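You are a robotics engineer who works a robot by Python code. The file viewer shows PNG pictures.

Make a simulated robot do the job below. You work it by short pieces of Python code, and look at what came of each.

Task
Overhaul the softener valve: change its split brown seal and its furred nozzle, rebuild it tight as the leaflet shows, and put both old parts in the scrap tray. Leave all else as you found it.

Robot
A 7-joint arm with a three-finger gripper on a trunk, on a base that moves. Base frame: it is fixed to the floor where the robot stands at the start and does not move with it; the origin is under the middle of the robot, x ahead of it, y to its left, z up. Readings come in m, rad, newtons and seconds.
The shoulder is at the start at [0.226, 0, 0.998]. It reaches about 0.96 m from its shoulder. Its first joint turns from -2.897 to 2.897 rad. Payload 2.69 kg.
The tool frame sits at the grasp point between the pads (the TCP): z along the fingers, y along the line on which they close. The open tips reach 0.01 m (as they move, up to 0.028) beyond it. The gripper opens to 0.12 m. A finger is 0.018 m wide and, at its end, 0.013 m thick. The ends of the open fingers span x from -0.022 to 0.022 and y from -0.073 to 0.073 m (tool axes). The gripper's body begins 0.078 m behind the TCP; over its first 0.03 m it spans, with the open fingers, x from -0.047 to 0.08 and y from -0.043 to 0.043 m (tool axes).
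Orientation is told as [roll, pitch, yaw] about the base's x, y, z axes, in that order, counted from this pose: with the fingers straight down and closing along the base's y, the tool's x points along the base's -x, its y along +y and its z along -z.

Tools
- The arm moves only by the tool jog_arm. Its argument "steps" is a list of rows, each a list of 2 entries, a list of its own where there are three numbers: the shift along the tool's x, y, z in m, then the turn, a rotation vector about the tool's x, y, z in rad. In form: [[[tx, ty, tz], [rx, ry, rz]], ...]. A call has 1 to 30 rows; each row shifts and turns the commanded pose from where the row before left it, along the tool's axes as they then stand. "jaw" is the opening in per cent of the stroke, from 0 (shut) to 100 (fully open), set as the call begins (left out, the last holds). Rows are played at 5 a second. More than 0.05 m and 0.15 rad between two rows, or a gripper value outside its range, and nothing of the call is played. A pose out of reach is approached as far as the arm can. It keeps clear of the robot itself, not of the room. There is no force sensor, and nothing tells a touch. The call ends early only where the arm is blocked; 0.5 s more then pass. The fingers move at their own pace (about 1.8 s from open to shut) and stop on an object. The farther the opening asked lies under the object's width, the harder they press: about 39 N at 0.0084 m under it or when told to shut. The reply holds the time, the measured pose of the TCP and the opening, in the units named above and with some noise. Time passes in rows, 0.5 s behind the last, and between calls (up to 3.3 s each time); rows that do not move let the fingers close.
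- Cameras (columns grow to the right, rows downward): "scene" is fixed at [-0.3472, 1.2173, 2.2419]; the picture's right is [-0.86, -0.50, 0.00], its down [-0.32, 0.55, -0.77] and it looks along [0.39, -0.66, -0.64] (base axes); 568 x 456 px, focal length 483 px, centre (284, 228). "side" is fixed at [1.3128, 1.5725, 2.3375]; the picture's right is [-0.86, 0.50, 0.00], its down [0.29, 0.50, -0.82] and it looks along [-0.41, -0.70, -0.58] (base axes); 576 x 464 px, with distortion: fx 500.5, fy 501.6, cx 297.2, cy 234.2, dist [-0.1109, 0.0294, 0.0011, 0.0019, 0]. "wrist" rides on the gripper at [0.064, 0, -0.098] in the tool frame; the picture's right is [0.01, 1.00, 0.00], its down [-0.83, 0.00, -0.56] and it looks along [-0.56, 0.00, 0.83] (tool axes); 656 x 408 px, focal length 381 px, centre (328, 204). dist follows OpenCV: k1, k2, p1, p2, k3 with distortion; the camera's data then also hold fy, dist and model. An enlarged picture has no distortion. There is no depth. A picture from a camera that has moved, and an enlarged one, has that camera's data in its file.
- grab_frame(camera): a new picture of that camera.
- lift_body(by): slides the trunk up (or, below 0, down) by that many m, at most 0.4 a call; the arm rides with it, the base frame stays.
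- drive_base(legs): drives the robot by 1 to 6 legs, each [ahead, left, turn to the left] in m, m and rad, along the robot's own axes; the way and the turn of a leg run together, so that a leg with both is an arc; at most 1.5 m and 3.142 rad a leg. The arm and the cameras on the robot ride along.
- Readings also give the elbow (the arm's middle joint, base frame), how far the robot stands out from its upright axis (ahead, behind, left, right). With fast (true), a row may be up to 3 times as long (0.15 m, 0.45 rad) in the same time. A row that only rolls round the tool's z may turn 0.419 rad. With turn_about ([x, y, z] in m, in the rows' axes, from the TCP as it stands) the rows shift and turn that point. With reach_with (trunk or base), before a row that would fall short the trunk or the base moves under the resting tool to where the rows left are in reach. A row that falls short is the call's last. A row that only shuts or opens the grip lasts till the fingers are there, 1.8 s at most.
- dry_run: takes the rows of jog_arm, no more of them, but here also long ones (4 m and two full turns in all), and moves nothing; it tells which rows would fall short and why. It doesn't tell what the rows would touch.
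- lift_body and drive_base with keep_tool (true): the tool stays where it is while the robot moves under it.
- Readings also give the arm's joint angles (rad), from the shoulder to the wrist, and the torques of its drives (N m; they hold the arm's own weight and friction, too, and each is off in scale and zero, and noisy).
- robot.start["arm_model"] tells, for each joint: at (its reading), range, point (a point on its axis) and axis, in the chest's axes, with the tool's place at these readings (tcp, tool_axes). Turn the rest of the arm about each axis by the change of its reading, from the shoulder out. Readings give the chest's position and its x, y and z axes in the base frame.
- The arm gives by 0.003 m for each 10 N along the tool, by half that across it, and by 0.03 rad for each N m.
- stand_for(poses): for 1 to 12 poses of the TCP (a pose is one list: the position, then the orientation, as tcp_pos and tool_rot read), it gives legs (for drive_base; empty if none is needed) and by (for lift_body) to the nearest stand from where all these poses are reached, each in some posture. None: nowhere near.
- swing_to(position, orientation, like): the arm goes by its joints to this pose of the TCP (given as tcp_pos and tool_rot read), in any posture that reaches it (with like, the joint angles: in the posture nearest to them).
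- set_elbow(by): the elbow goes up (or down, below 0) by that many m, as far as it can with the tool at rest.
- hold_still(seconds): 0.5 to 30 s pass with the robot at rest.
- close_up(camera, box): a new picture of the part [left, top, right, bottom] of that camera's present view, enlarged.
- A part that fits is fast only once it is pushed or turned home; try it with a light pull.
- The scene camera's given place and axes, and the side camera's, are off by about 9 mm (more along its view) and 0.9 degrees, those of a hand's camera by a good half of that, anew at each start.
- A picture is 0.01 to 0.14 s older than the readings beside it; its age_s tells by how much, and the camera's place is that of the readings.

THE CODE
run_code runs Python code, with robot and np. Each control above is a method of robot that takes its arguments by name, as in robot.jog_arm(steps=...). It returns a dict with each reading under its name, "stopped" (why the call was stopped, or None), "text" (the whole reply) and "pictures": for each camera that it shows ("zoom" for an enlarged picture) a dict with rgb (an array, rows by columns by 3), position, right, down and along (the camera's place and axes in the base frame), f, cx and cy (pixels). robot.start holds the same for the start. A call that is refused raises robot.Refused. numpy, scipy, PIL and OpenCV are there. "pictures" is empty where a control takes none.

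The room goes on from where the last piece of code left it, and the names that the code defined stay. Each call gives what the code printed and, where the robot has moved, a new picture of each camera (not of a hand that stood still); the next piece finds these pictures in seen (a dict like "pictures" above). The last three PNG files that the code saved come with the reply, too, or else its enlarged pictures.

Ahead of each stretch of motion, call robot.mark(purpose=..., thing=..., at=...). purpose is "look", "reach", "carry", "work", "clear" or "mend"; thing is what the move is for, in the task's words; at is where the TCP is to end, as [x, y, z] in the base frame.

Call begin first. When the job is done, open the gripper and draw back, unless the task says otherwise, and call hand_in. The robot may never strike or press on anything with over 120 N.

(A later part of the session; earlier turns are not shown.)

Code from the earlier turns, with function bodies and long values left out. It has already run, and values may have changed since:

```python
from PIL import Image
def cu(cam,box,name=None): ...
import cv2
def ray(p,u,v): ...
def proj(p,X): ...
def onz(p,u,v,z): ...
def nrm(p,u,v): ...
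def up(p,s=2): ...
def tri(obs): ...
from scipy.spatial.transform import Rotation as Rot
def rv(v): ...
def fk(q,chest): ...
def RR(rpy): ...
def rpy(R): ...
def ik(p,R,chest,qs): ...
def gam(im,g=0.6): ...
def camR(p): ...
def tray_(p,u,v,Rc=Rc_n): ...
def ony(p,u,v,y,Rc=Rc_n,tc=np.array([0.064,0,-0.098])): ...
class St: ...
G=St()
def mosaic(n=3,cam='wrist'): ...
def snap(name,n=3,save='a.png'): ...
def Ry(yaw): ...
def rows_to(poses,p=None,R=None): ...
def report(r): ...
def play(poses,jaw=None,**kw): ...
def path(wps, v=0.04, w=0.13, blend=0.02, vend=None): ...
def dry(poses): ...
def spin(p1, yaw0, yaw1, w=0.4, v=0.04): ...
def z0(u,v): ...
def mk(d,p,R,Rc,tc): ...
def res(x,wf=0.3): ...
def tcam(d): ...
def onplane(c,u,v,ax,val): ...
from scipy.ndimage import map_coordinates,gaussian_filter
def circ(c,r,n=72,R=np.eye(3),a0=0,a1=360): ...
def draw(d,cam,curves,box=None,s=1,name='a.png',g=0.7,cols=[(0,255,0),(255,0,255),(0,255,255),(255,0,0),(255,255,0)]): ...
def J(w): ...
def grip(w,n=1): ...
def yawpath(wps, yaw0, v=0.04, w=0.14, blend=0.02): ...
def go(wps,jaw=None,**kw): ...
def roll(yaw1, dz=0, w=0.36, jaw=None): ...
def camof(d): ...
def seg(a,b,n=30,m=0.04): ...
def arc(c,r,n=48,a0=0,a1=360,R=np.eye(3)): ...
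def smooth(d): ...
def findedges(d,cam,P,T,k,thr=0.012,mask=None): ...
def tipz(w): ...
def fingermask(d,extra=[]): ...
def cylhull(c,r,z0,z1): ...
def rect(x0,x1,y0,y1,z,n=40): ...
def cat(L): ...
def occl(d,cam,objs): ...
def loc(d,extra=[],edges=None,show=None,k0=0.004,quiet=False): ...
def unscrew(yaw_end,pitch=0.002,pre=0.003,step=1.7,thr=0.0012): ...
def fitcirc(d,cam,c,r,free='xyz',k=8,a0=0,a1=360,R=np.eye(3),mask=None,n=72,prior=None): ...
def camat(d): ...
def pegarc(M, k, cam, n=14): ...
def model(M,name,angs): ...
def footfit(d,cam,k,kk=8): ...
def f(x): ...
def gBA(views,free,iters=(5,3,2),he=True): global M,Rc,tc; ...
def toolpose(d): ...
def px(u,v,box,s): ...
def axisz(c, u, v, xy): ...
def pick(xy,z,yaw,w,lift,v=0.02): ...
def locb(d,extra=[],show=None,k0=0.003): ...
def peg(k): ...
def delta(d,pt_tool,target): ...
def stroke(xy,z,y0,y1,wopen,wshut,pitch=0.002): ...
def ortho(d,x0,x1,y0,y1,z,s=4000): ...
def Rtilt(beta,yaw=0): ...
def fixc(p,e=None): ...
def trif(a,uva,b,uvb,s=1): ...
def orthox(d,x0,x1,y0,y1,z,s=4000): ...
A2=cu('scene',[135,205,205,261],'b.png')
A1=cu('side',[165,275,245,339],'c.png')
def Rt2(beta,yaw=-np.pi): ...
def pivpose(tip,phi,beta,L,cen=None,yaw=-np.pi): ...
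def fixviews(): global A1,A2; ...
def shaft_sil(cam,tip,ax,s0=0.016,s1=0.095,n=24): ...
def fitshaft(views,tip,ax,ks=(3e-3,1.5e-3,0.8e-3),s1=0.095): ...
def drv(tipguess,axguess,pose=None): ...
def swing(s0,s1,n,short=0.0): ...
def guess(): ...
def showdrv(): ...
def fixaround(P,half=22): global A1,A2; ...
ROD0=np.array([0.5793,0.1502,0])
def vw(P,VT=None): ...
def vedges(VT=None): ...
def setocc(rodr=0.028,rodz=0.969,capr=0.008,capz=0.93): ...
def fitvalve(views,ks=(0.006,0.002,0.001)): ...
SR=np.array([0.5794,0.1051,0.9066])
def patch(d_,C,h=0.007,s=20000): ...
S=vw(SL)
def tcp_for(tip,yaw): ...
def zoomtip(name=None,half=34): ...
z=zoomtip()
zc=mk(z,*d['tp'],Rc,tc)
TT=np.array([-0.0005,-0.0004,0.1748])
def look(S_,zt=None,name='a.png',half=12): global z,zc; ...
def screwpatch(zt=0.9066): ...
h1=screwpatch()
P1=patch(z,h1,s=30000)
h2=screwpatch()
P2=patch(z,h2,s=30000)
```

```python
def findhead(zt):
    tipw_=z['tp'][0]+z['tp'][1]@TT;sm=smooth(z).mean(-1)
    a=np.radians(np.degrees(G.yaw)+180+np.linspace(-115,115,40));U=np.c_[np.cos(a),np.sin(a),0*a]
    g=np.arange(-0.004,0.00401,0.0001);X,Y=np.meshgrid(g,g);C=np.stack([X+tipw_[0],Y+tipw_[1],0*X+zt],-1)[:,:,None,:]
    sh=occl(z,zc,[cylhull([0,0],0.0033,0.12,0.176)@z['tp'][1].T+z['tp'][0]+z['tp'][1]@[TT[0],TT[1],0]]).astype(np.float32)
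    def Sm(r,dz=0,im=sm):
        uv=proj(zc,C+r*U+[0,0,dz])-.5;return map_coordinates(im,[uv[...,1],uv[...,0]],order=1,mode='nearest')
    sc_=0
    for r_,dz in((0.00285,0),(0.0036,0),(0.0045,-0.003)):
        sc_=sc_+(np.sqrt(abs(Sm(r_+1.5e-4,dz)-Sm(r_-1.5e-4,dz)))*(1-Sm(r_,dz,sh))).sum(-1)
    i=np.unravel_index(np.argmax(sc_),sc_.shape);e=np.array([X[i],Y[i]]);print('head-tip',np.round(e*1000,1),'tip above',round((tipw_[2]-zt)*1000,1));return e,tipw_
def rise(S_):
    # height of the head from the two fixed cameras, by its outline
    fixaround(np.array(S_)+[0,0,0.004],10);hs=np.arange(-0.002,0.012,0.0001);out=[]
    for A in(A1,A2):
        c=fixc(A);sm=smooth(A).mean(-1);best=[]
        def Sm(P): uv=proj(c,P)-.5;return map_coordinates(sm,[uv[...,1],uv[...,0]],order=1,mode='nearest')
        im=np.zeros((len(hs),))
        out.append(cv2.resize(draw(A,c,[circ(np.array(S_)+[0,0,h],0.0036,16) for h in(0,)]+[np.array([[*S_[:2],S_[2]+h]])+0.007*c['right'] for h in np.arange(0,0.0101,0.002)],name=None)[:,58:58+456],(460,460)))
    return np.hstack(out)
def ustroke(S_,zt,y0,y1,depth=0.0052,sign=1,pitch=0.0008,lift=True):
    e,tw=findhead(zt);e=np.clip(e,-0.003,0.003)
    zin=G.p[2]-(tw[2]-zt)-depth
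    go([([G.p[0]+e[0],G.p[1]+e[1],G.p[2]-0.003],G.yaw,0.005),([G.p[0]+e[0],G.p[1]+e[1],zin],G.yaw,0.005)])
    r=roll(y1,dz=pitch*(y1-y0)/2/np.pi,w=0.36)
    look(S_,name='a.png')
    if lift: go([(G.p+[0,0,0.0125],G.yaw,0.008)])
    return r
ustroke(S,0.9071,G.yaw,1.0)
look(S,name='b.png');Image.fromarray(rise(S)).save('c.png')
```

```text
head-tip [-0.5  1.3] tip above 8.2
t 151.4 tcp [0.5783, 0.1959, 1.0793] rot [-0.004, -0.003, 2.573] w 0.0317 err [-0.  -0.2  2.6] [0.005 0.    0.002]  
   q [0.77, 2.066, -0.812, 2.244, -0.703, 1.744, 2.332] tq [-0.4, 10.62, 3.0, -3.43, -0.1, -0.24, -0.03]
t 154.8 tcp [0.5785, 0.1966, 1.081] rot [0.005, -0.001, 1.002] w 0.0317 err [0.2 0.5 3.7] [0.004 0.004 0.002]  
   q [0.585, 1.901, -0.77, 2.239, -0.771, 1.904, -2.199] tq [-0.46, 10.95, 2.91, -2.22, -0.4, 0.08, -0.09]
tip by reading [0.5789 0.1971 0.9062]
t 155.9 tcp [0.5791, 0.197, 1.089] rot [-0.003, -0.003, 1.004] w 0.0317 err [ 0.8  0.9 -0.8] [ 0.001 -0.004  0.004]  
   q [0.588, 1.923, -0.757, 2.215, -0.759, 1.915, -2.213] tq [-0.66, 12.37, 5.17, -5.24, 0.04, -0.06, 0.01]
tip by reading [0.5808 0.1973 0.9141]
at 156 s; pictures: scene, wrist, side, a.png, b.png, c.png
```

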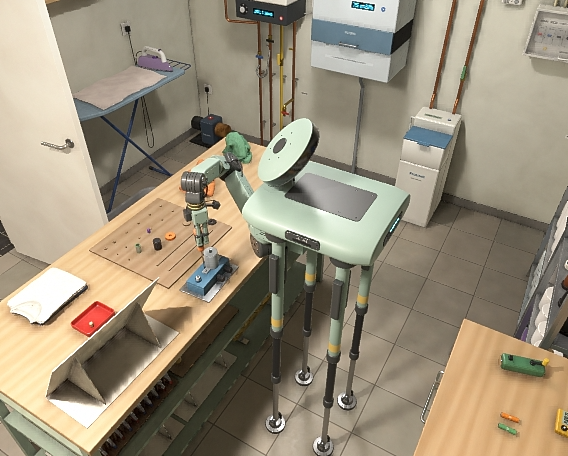

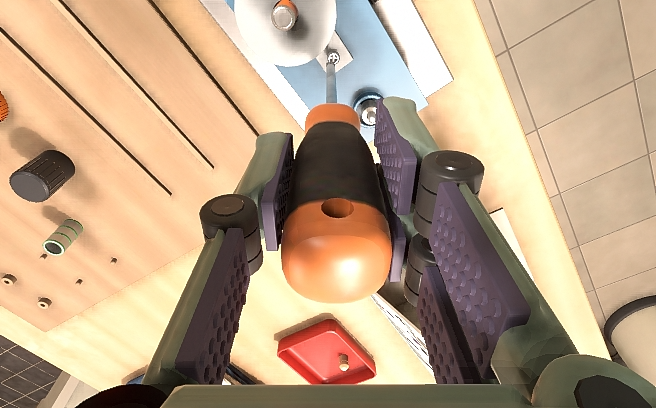

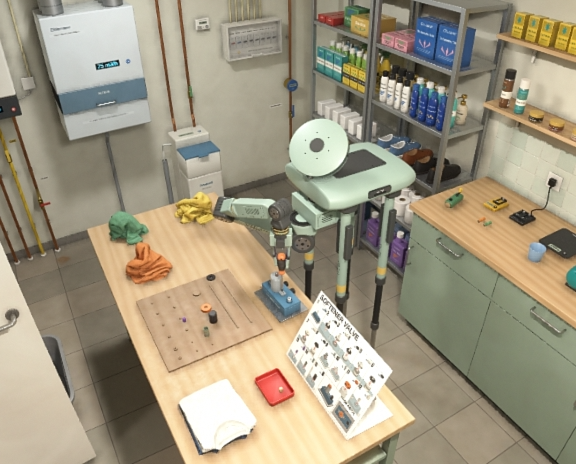

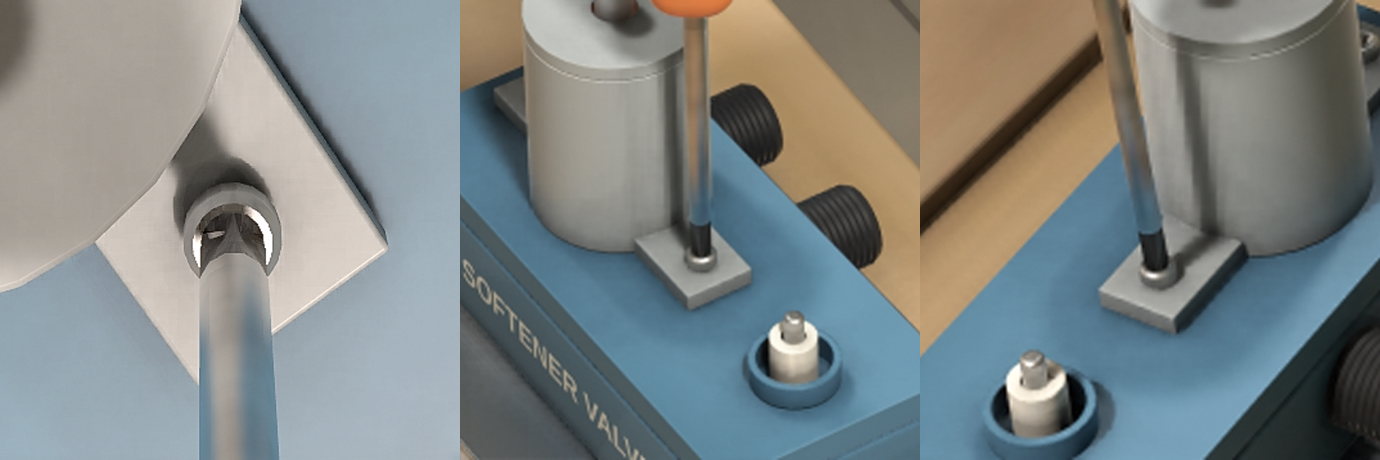

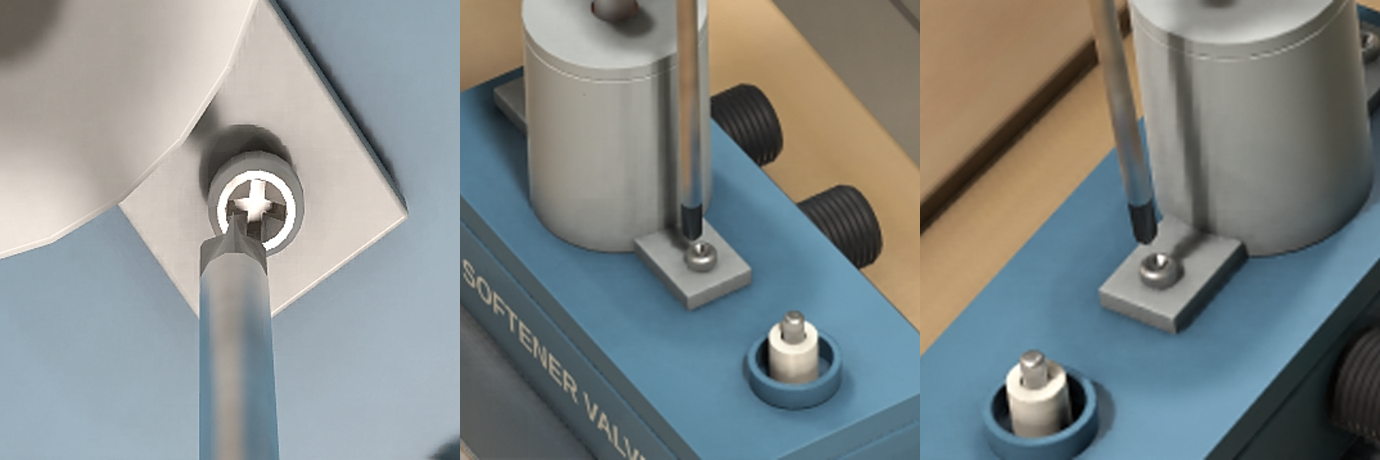

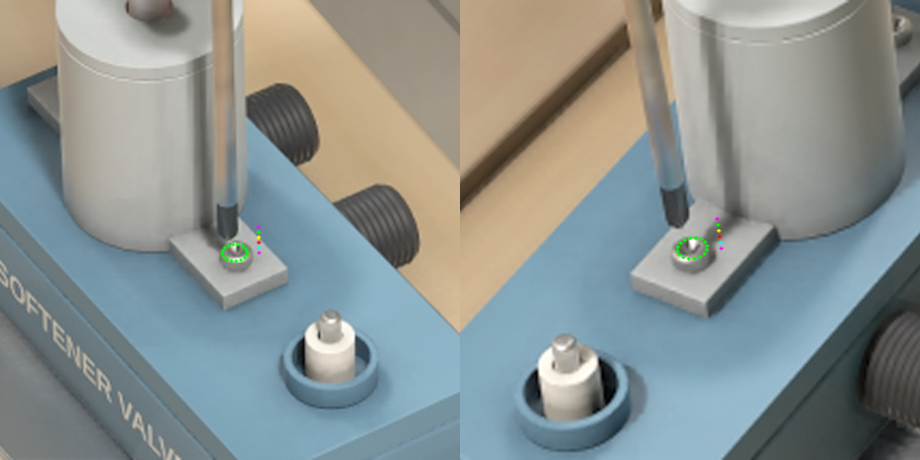

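```python
HREF={}
def headrise(key,S_):
    fixaround(np.array(S_)+[0,0,0.004],10);out=[]
    if key not in HREF: HREF[key]=(A1,A2)
    for A,B_ in zip((A1,A2),HREF[key]):
        c=fixc(A);u,v=proj(c,np.array(S_)+[0,0,-0.002]);ppm=np.linalg.norm(proj(c,np.array(S_)+[0,0,0.001])-proj(c,S_));rr=int(0.0055*c['f']/np.linalg.norm(np.array(S_)-c['position']))
        u,v=int(u),int(v);T_=smooth(B_).mean(-1)[v-rr//2:v+rr,u-rr:u+rr];I=smooth(A).mean(-1)[v-rr//2-40:v+rr+6,u-rr-6:u+rr+6]
        T_=cv2.resize(T_,None,fx=4,fy=4,interpolation=cv2.INTER_CUBIC);I=cv2.resize(I,None,fx=4,fy=4,interpolation=cv2.INTER_CUBIC)
        m=cv2.matchTemplate(I,T_,cv2.TM_CCOEFF_NORMED);j=np.unravel_index(np.argmax(m),m.shape);out.append((round((40-j[0]/4)/ppm,2),round(j[1]/4-6,1),round(float(m.max()),2)))
    print('rise mm',out);return out
def cycle(S_,zt,y0,y1,pitch=0.0008,depth=0.0052,show='a.png'):
    # bit is above the head at yaw y0: in, turn to y1, out
    look(S_,name=show);e,tw=findhead(zt);e=np.clip(e*0.7,-0.003,0.003);x_,y_=G.p[:2]+e
    zin=G.p[2]-(tw[2]-zt)-depth
    ps_=yawpath([([x_,y_,G.p[2]-0.003],y0,0.005),([x_,y_,zin],y0,0.005)],y0)
    p0=G.p.copy();G.p=np.array([x_,y_,zin]);ps_+=spin(G.p+[0,0,pitch*(y1-y0)/2/np.pi],y0,y1,w=0.38);G.p=p0
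    r=play(ps_);G.yaw=y1;return r
def outback(y0,up=0.0125):
    ps_=[(G.p+[0,0,up*s],G.R) for s in(0.45,0.85,1)]
    p0=G.p.copy();G.p=ps_[-1][0];ps_+=spin(G.p,G.yaw,y0,w=0.41);G.p=p0
    r=play(ps_);G.yaw=y0;return r
YA,YB=1.0-1.5*np.pi,1.0
r=roll(YA,w=0.41);headrise('L',S)
cycle(S,0.9077,YA,YB);outback(YA);headrise('L',S)
cycle(S,0.9083,YA,YB);r=go([(G.p+[0,0,0.0125],G.yaw,0.008)]);headrise('L',S);look(S,name='b.png')
```

```text
t 158.9 tcp [0.5783, 0.1966, 1.0883] rot [0.002, 0.0, 2.573] w 0.0317 err [-0.   0.5 -1.5] [-0.002  0.001  0.002]  
   q [0.763, 2.079, -0.798, 2.217, -0.689, 1.768, 2.33] tq [-0.82, 9.98, 4.73, -6.21, -0.14, -0.12, -0.12]
rise mm [(np.float64(0.0), np.float64(0.0), 1.0), (np.float64(0.0), np.float64(0.0), 1.0)]
tip by reading [0.5781 0.1966 0.9132]
head-tip [-0.4  0.3] tip above 5.5
t 162.9 tcp [0.5787, 0.1962, 1.08] rot [0.007, -0.004, 0.996] w 0.0317 err [ 0.6 -0.1  0.4] [ 0.007  0.004 -0.004]  
   q [0.586, 1.897, -0.763, 2.239, -0.768, 1.908, -2.192] tq [-0.98, 12.36, 3.81, -3.63, 0.08, 0.17, -0.11]
t 166.6 tcp [0.578, 0.1964, 1.0923] rot [-0.003, 0.003, 2.573] w 0.0317 err [-0.1  0.1  0.2] [ 0.001 -0.004  0.002]  
   q [0.771, 2.089, -0.791, 2.211, -0.682, 1.766, 2.323] tq [-0.07, 10.2, 4.7, -5.59, 0.04, -0.17, -0.03]
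rise mm [(np.float64(0.49), np.float64(-0.2), 0.97), (np.float64(0.42), np.float64(0.0), 0.96)]
tip by reading [0.5783 0.1974 0.917 ]
head-tip [-0.3 -0.1] tip above 8.7
t 170.7 tcp [0.5784, 0.1967, 1.0806] rot [0.001, 0.001, 0.999] w 0.0317 err [0.5 0.5 1.7] [-0.     0.001 -0.001]  
   q [0.583, 1.909, -0.77, 2.232, -0.766, 1.908, -2.197] tq [-0.71, 11.55, 2.36, -2.83, 0.07, -0.25, -0.11]
t 171.7 tcp [0.5779, 0.195, 1.0884] rot [0.001, 0.001, 1.0] w 0.0317 err [ 0.  -1.2 -3. ] [-0.     0.001 -0.   ]  
   q [0.59, 1.925, -0.757, 2.215, -0.75, 1.915, -2.21] tq [-0.43, 12.36, 5.15, -5.37, -0.02, -0.06, 0.01]
rise mm [(np.float64(1.07), np.float64(-0.5), 0.94), (np.float64(0.93), np.float64(0.0), 0.93)]
tip by reading [0.5787 0.1957 0.9135]
at 172 s; pictures: scene, wrist, side, a.png, b.png
```

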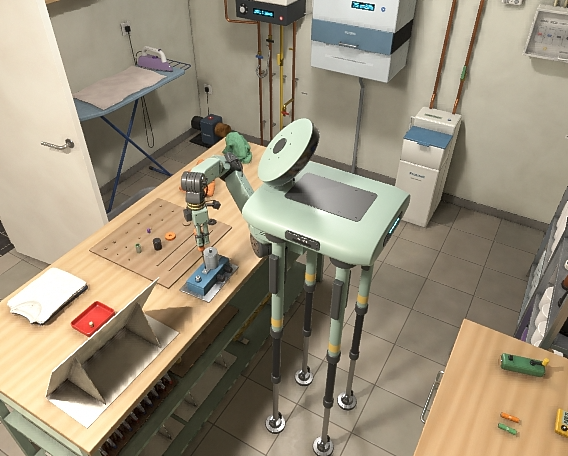

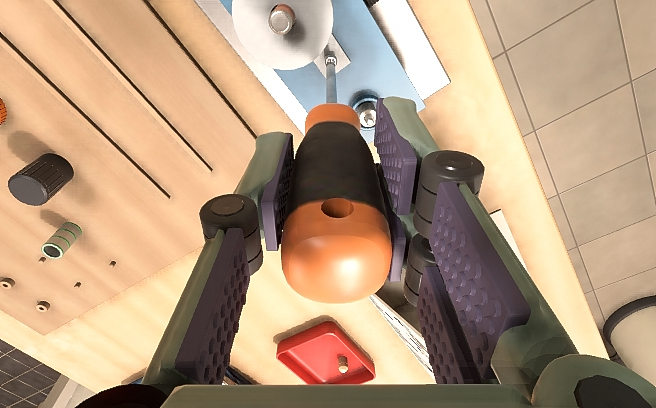

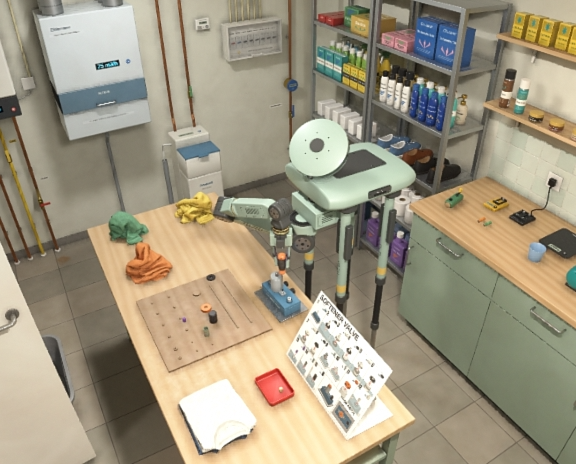

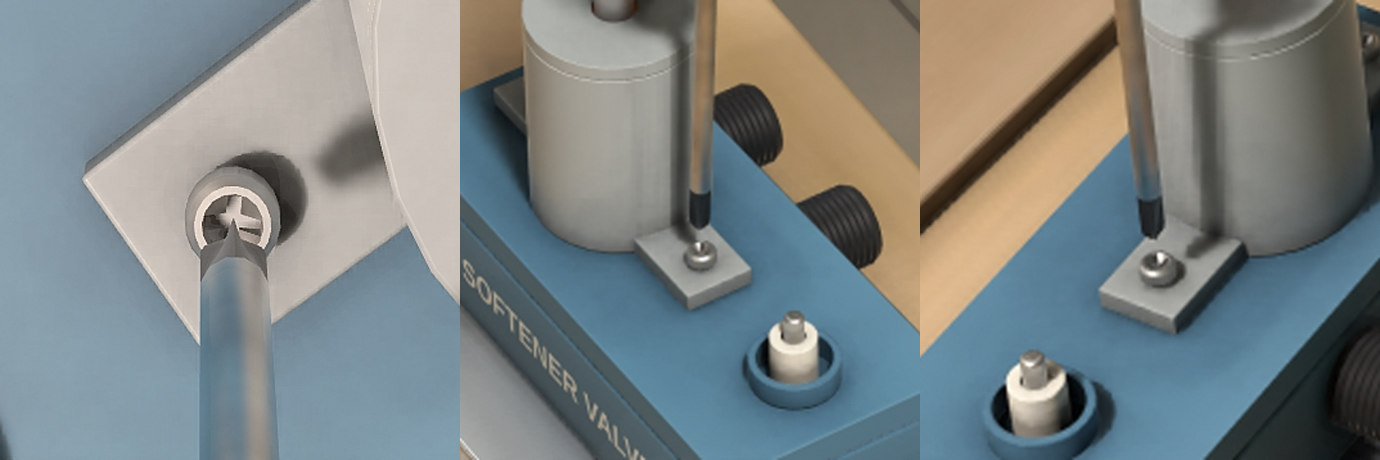

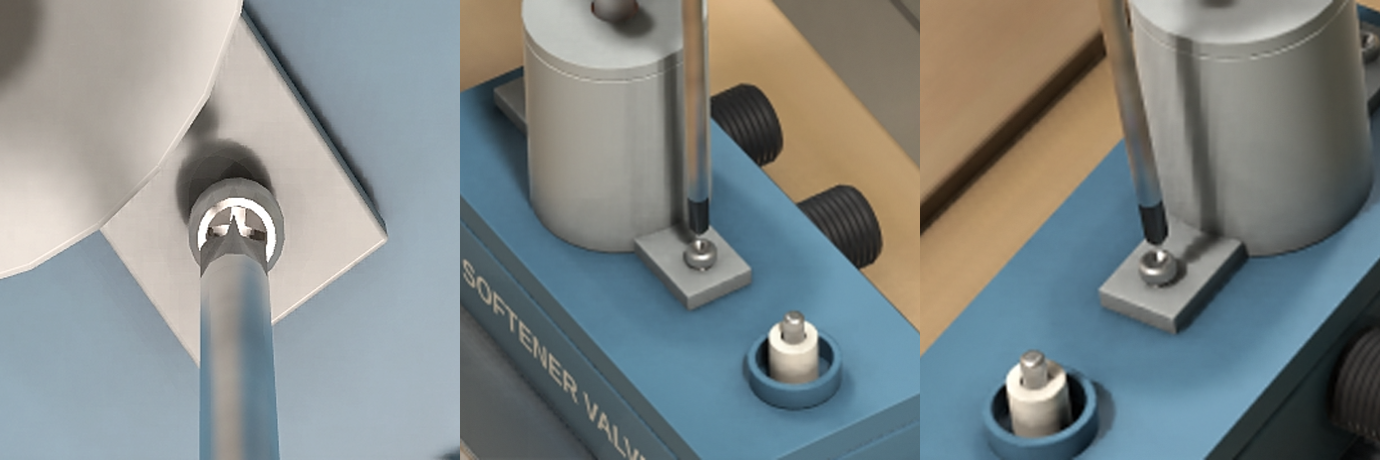

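```python
def report(r):
    G.last=r;G.log.append({k:v for k,v in r.items() if k not in('pictures','text')})
    e=np.array(r['tcp_pos'])-G.p;er=Rot.from_matrix(RR(r['tool_rot'])@G.R.T).as_rotvec()
    print('t',r['time_s'],'tcp',r['tcp_pos'],'w',r['gripper_width'],'err',np.round(e*1000,1),np.round(er*1000).astype(int),'q6,7',r['joint angles'][5:],'tq',r['joint torques'][1:],('STOP '+str(r['stopped'])) if r['stopped'] else '')
last=1.0;zt=0.9088
r=roll(YA,w=0.41)
for i in range(2):
    cycle(S,zt,YA,YB);r=go([(G.p+[0,0,0.0125],G.yaw,0.008)]);o=headrise('L',S);h=(o[0][0]+o[1][0])/2;zt+=h-last
    if h-last<0.25 or min(o[0][2],o[1][2])<0.75 or i==1: break
    zt=0.9078+h/1000;last=h;r=roll(YA,w=0.41)
zt=0.9078+h/1000
look(S,name='b.png')
```

```text
t 174.7 tcp [0.5776, 0.195, 1.0896] w 0.0317 err [-0.3 -1.2 -1.8] [2 5 5] q6,7 [1.78, 2.342] tq [10.75, 4.95, -5.42, -0.04, -0.23, 0.02] 
tip by reading [0.5769 0.1965 0.9144]
head-tip [ 0.3 -0.8] tip above 5.6
t 178.8 tcp [0.5781, 0.1955, 1.0816] w 0.0317 err [ 0.  -0.2  0.5] [7 2 1] q6,7 [1.908, -2.199] tq [11.94, 3.43, -3.1, -0.01, -0.1, -0.07] 
t 179.6 tcp [0.5796, 0.1955, 1.0926] w 0.0317 err [ 1.5 -0.2 -1. ] [3 1 0] q6,7 [1.925, -2.203] tq [12.51, 4.88, -4.98, -0.02, -0.1, -0.06] 
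rise mm [(np.float64(1.65), np.float64(-0.8), 0.86), (np.float64(1.53), np.float64(0.0), 0.84)]
t 182.7 tcp [0.5763, 0.1943, 1.0911] w 0.0317 err [-1.8 -1.4 -2.5] [0 2 6] q6,7 [1.77, 2.318] tq [10.83, 4.33, -6.1, 0.05, -0.03, -0.01] 
tip by reading [0.5765 0.1958 0.9163]
head-tip [0.4 0.7] tip above 6.9
t 186.7 tcp [0.5785, 0.1963, 1.0825] w 0.0317 err [0.2 0.2 0.3] [1 4 0] q6,7 [1.911, -2.201] tq [11.37, 3.29, -2.83, -0.21, 0.13, -0.05] 
t 187.5 tcp [0.58, 0.1948, 1.0915] w 0.0317 err [ 1.7 -1.3 -3.2] [-5  0  1] q6,7 [1.932, -2.206] tq [12.34, 5.06, -5.13, -0.01, -0.13, -0.05] 
rise mm [(np.float64(2.04), np.float64(-1.0), 0.79), (np.float64(1.78), np.float64(0.0), 0.79)]
tip by reading [0.5806 0.1937 0.9164]
at 188 s; pictures: scene, wrist, side, a.png, b.png
```

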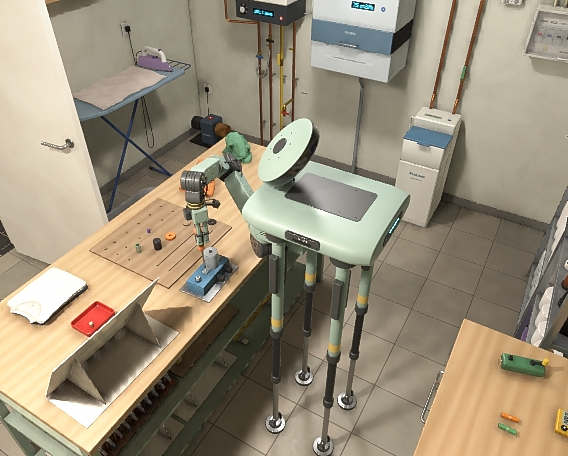

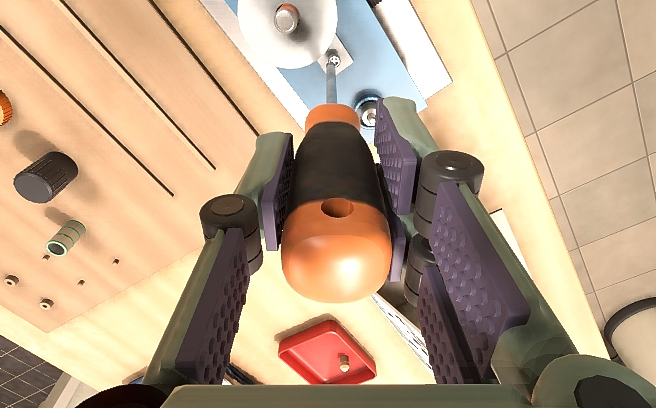

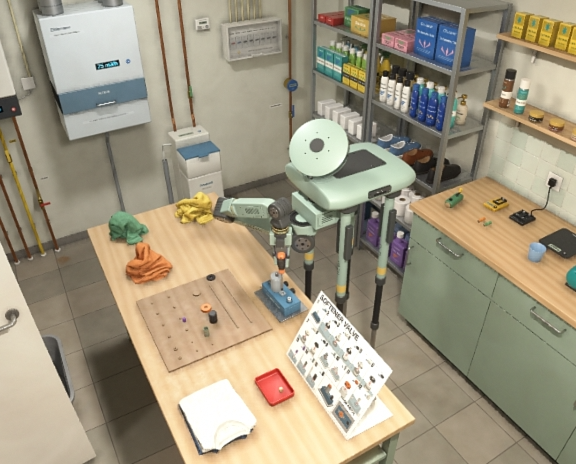

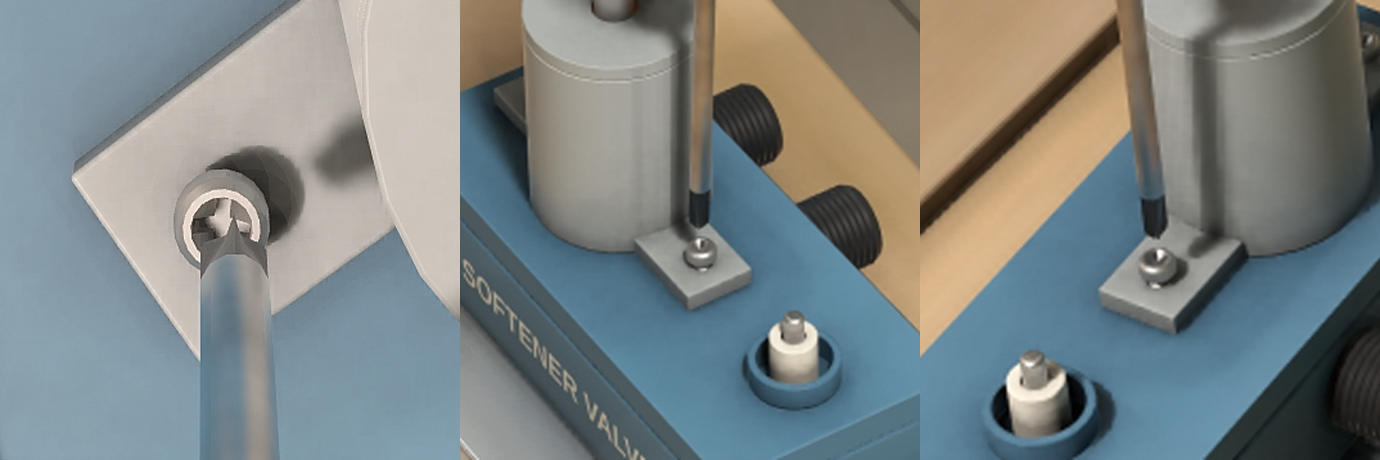

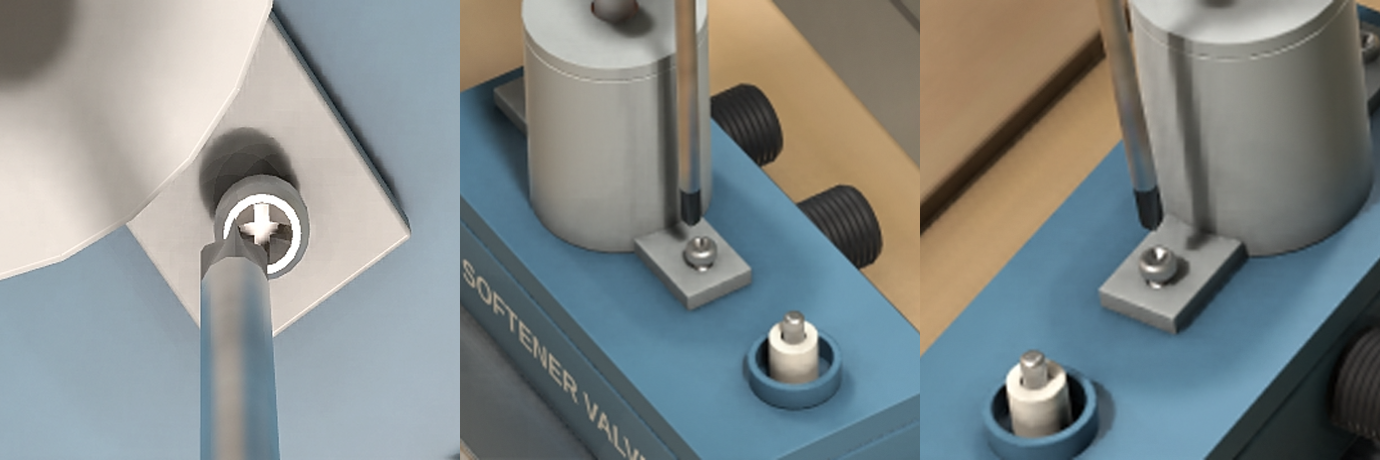

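```python
HREF['L0']=HREF.pop('L')
r=roll(YB-np.pi,w=0.41);headrise('L',S)
cycle(S,0.9095,YB-np.pi,YB,pitch=0);r=go([(G.p+[0,0,0.0135],G.yaw,0.008)]);o=headrise('L',S);look(S,name='b.png')
```

```text
t 189.8 tcp [0.578, 0.1958, 1.092] w 0.0317 err [-0.3 -0.3 -2.7] [4 0 5] q6,7 [1.768, 0.756] tq [10.8, 4.89, -5.98, -0.03, -0.12, -0.12] 
rise mm [(np.float64(0.0), np.float64(0.0), 1.0), (np.float64(0.0), np.float64(0.0), 1.0)]
tip by reading [0.5768 0.196  0.9168]
head-tip [0.5 0.5] tip above 7.3
t 193.0 tcp [0.5784, 0.1963, 1.082] w 0.0317 err [-0.3 -0.2 -0.2] [3 6 1] q6,7 [1.918, -2.194] tq [11.92, 3.32, -2.76, -0.2, -0.08, -0.1] 
t 194.0 tcp [0.5784, 0.1968, 1.0919] w 0.0317 err [-0.3  0.3 -3.8] [1 4 4] q6,7 [1.937, -2.196] tq [12.38, 5.15, -5.33, -0.01, -0.04, -0.04] 
rise mm [(np.float64(-0.1), np.float64(-1.2), 0.99), (np.float64(0.17), np.float64(-1.0), 0.99)]
tip by reading [0.5792 0.197  0.9176]
at 194 s; pictures: scene, wrist, side, a.png, b.png
```

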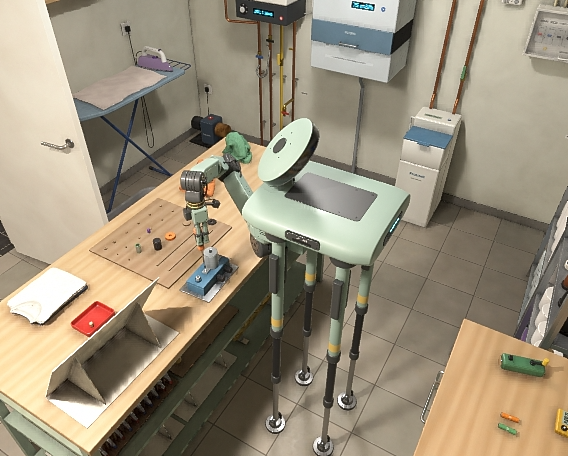

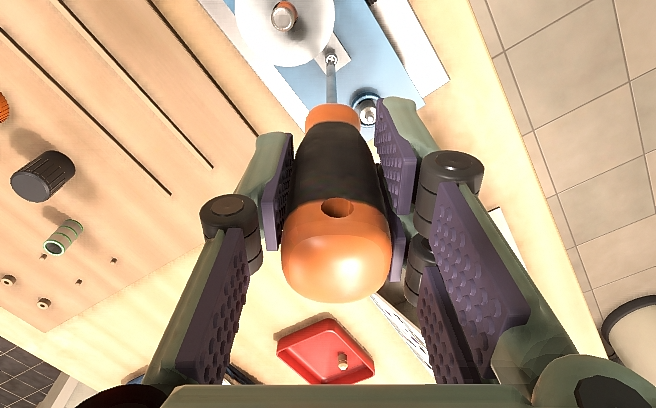

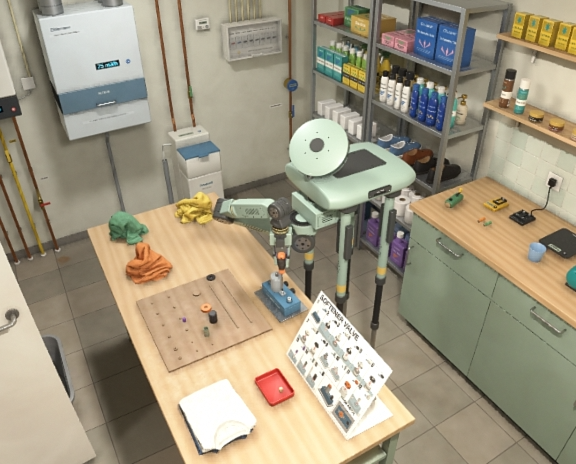

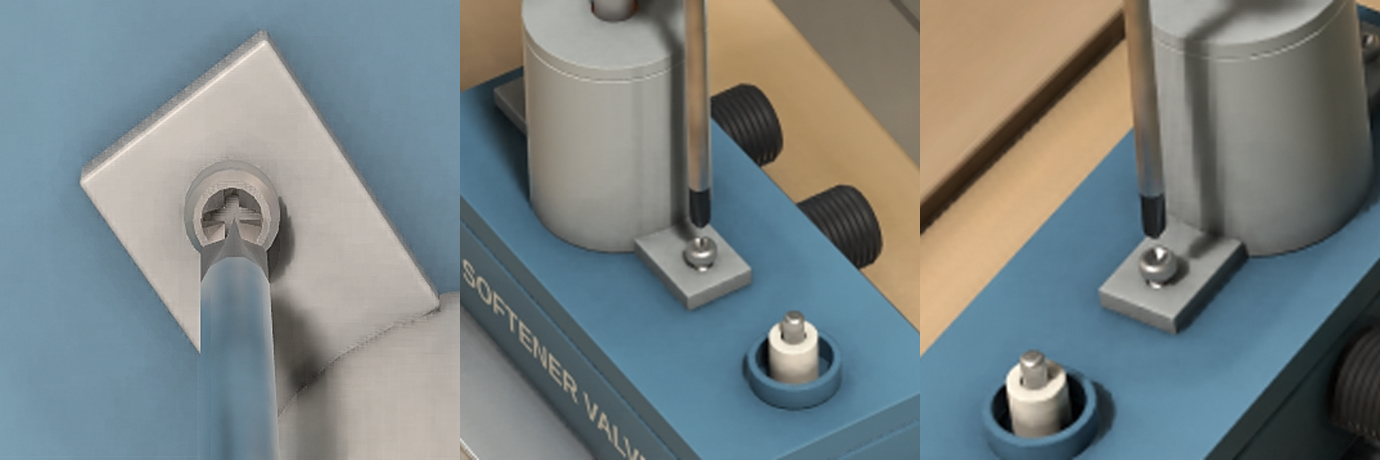

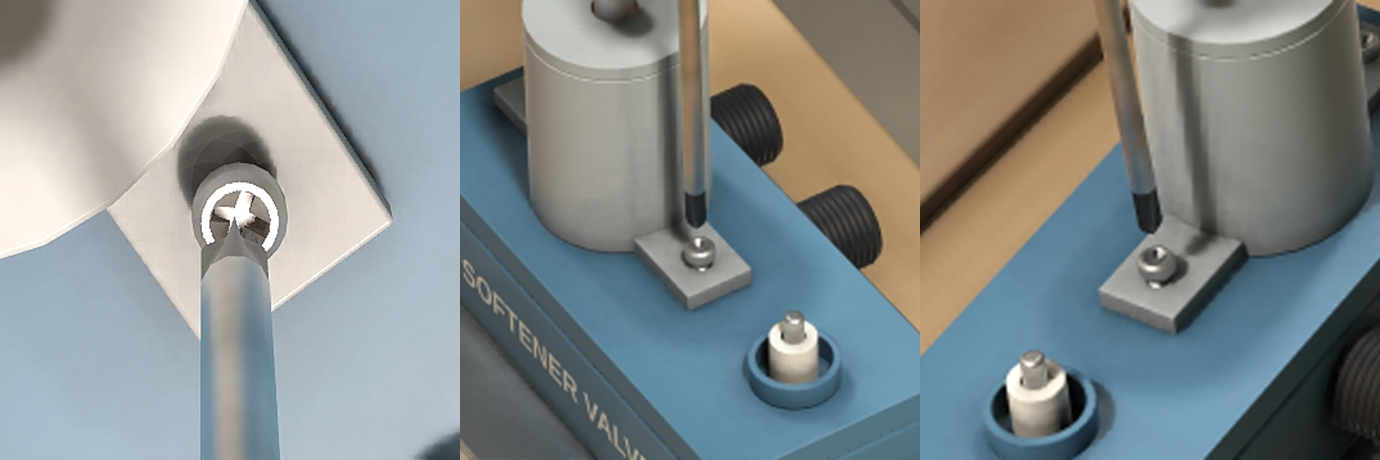

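```python
S2_=vw(SR);y0=G.VT[2]-np.pi
robot.mark(purpose='carry',thing='screwdriver to the second screw of the housing',at=[0.583,0.106,1.09])
def T_(p): return np.array(p)+[0,0,TT[2]]
wps=[(T_([0.582,0.198,0.926]),0.7),(T_([0.622,0.19,0.928]),-0.2),(T_([0.635,0.15,0.928]),-1.1),(T_([0.622,0.11,0.928]),-2.0),(T_([0.588,0.104,0.924]),-2.8),(tcp_for(S2_+[0,0,0.009],y0),y0,0.008)]
ps_=yawpath(wps,G.yaw,blend=0.04,w=0.147);print(len(ps_),min(np.linalg.norm(p[:2]-vw(ROD0)[:2]) for p,R in ps_));dry(ps_[2::3]+[(ps_[-1][0],Ry(y0+k)) for k in(0,1.5,3,3.9)])
r=go(wps,blend=0.04,w=0.147)
look(S2_,name='a.png');e,tw=findhead(0.9066);o=headrise('R',S2_)
```

```text
29 0.04550395587198983
every row is in reach
t 200.2 tcp [0.5848, 0.1063, 1.0863] w 0.0317 err [ 1.1  0.9 -4.1] [ 0 -1  8] q6,7 [1.759, 1.361] tq [10.0, 4.1, -5.88, -0.08, -0.17, -0.01] 
tip by reading [0.5842 0.1068 0.9118]
head-tip [-0.1  0.2] tip above 5.2
rise mm [(np.float64(0.0), np.float64(0.0), 1.0), (np.float64(0.0), np.float64(0.0), 1.0)]
at 200 s; pictures: scene, wrist, side, a.png
```

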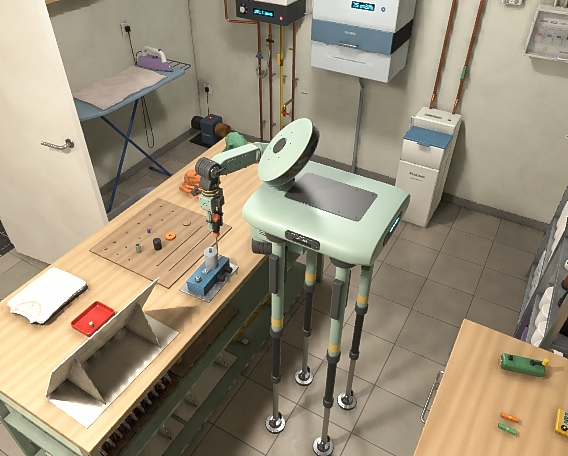

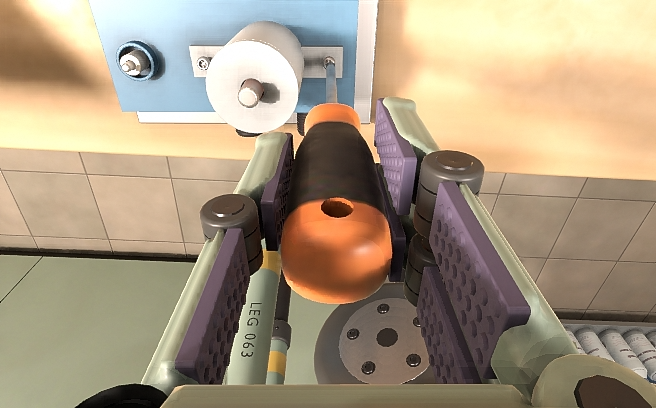

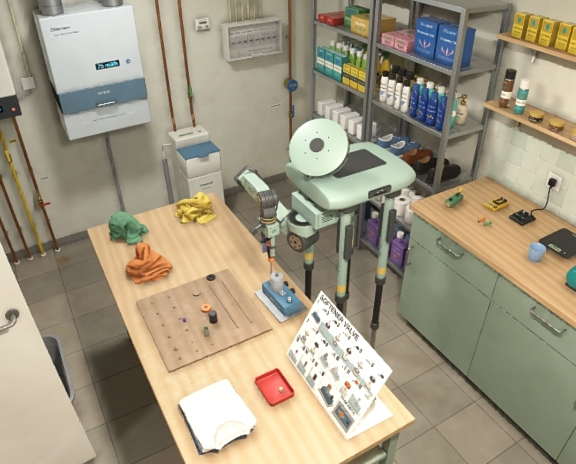

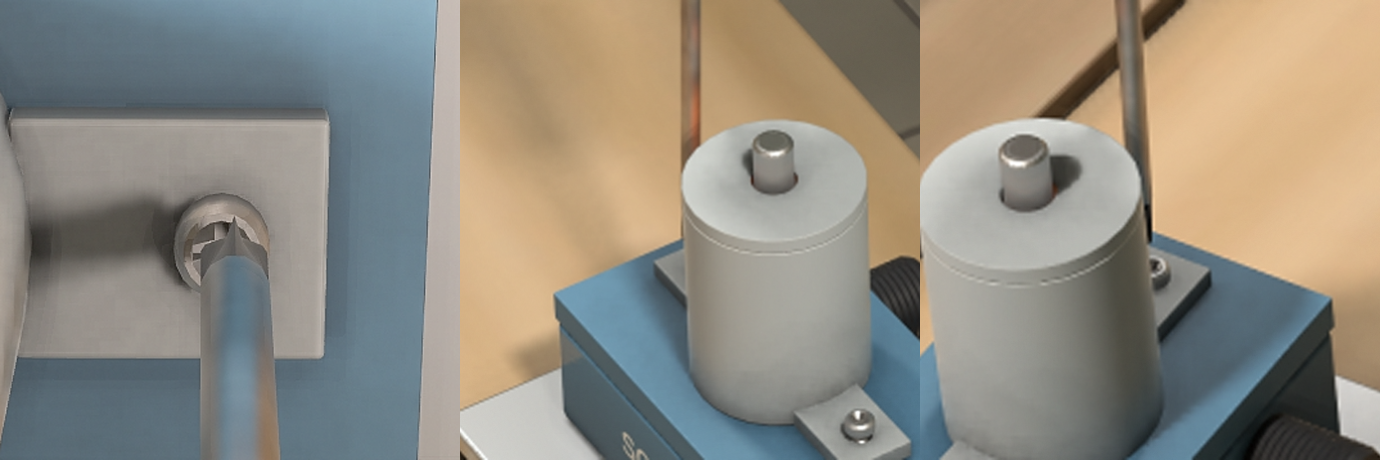

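```python
def findhead(zt,S_=None):
    tipw_=z['tp'][0]+z['tp'][1]@TT;sm=smooth(z)
    Sx=G.S if S_ is None else S_
    L=vedges()[4:];L=L[:3] if Sx[1]>0.15 else L[3:]
    P,T=cat(L);N=np.cross(T,[0,0,1])
    sh=occl(z,zc,[cylhull([0,0],0.0036,0.09,0.176)@z['tp'][1].T+z['tp'][0]+z['tp'][1]@[TT[0],TT[1],0],cylhull(vw(ROD0),0.0275,0.897,0.968)]).astype(np.float32)
    g=np.arange(-0.004,0.00401,0.0001);X,Y=np.meshgrid(g,g);C=P[None,None]+np.stack([X,Y,0*X],-1)[:,:,None,:]
    def Sm(Q,im):
        uv=proj(zc,Q)-.5;return map_coordinates(im,[uv[...,1],uv[...,0]],order=1,mode='nearest')
    gr=np.sqrt(sum((Sm(C+1.5e-4*N,sm[...,i])-Sm(C-1.5e-4*N,sm[...,i]))**2 for i in range(3)))
    # the ear's top is the brighter side
    sc_=(np.sqrt(gr)*(1-Sm(P,sh))).sum(-1)
    a=np.radians(np.degrees(G.yaw)+180+np.linspace(-100,100,30));U=np.c_[np.cos(a),np.sin(a),0*a];C=np.stack([X+Sx[0],Y+Sx[1],0*X+zt],-1)[:,:,None,:];s1=sm.mean(-1)
    for r_,dz in((0.00285,0),(0.0045,-0.003)):
        sc_=sc_+0.5*(np.sqrt(abs(Sm(C+(r_+1.5e-4)*U+[0,0,dz],s1)-Sm(C+(r_-1.5e-4)*U+[0,0,dz],s1)))*(1-Sm(C+r_*U+[0,0,dz],sh))).sum(-1)
    i=np.unravel_index(np.argmax(sc_),sc_.shape);off=np.array([X[i],Y[i],0]);e=(Sx+off-tipw_)[:2]
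    z['dbg']=[P+off,circ([*(Sx+off)[:2],zt],0.00285,16)];z['off']=off
    print('head-tip',np.round(e*1000,1),'tip above',round((tipw_[2]-zt)*1000,1));return e,tipw_
G.S=S2_;findhead(0.9066);draw(z,zc,z['dbg'],name='a.png');
```

```text
head-tip [-1.8  0.6] tip above 5.2
at 200 s; pictures: a.png
```

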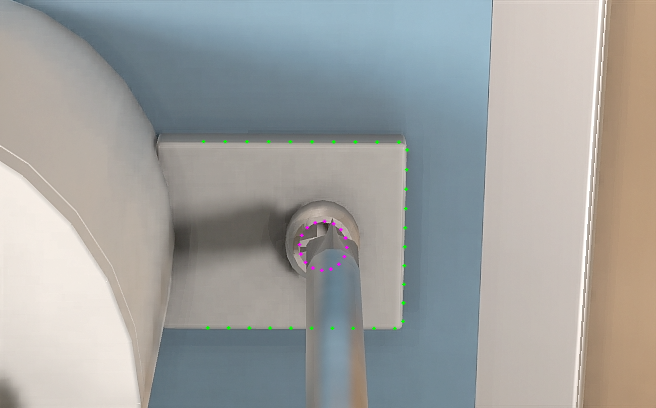

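```python
robot.mark(purpose='work',thing='second screw: unscrew',at=[0.583,0.106,1.08])
def cycle(S_,zt,y0,y1,pitch=0.0007,depth=0.0052,show='a.png',gain=0.8,w=0.38):
    G.S=S_;look(S_,name=show);e,tw=findhead(zt);e=np.clip(e*gain,-0.003,0.003);x_,y_=G.p[:2]+e
    zin=G.p[2]-(tw[2]-zt)-depth;zm=G.p[2]-max(0,min(0.003,tw[2]-zt-0.004))
    ps_=[(np.array([x_,y_,zm]),G.R)]+[(np.array([x_,y_,zm+(zin-zm)*s]),G.R) for s in(0.4,0.8,1)]
    p0=G.p.copy();G.p=np.array([x_,y_,zin]);ps_+=spin(G.p+[0,0,pitch*(y1-y0)/2/np.pi],y0,y1,w=w);G.p=p0
    r=play(ps_);G.yaw=y1;return r
YB=0.8;YA=YB-1.5*np.pi
cycle(S2_,0.9066,G.yaw,YB,w=0.3);look(S2_,name='a.png');outback(YA)
cycle(S2_,0.9070,YA,YB,show='b.png');outback(YA);look(S2_,name='c.png');o=headrise('R',S2_)
```

```text
tip by reading [0.5842 0.1068 0.9118]
head-tip [-1.8  0.6] tip above 5.2
t 204.2 tcp [0.5829, 0.1064, 1.0789] w 0.0317 err [ 0.6  0.5 -1.5] [3 4 4] q6,7 [1.911, -2.286] tq [10.79, 3.27, -4.09, -0.12, -0.2, -0.04] 
tip by reading [0.5835 0.1069 0.9044]
t 208.0 tcp [0.5834, 0.1049, 1.0892] w 0.0317 err [ 1.1 -1.  -3.7] [4 2 2] q6,7 [1.751, 2.173] tq [9.94, 4.13, -6.65, -0.17, -0.06, -0.07] 
tip by reading [0.5828 0.1064 0.9146]
head-tip [-0.4  0.1] tip above 7.6
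t 212.1 tcp [0.5825, 0.1056, 1.0807] w 0.0317 err [ 0.5 -0.4  0.1] [ 6  1 -5] q6,7 [1.906, -2.295] tq [10.77, 1.92, -2.08, -0.41, 0.23, -0.06] 
t 215.8 tcp [0.5825, 0.1074, 1.0909] w 0.0317 err [ 0.5  1.4 -2.2] [1 2 8] q6,7 [1.763, 2.187] tq [9.62, 3.86, -5.91, -0.16, -0.15, 0.03] 
tip by reading [0.5822 0.1077 0.9153]
rise mm [(np.float64(0.2), np.float64(0.0), 0.99), (np.float64(0.94), np.float64(-0.2), 0.91)]
at 216 s; pictures: scene, wrist, side, a.png, b.png, c.png
```

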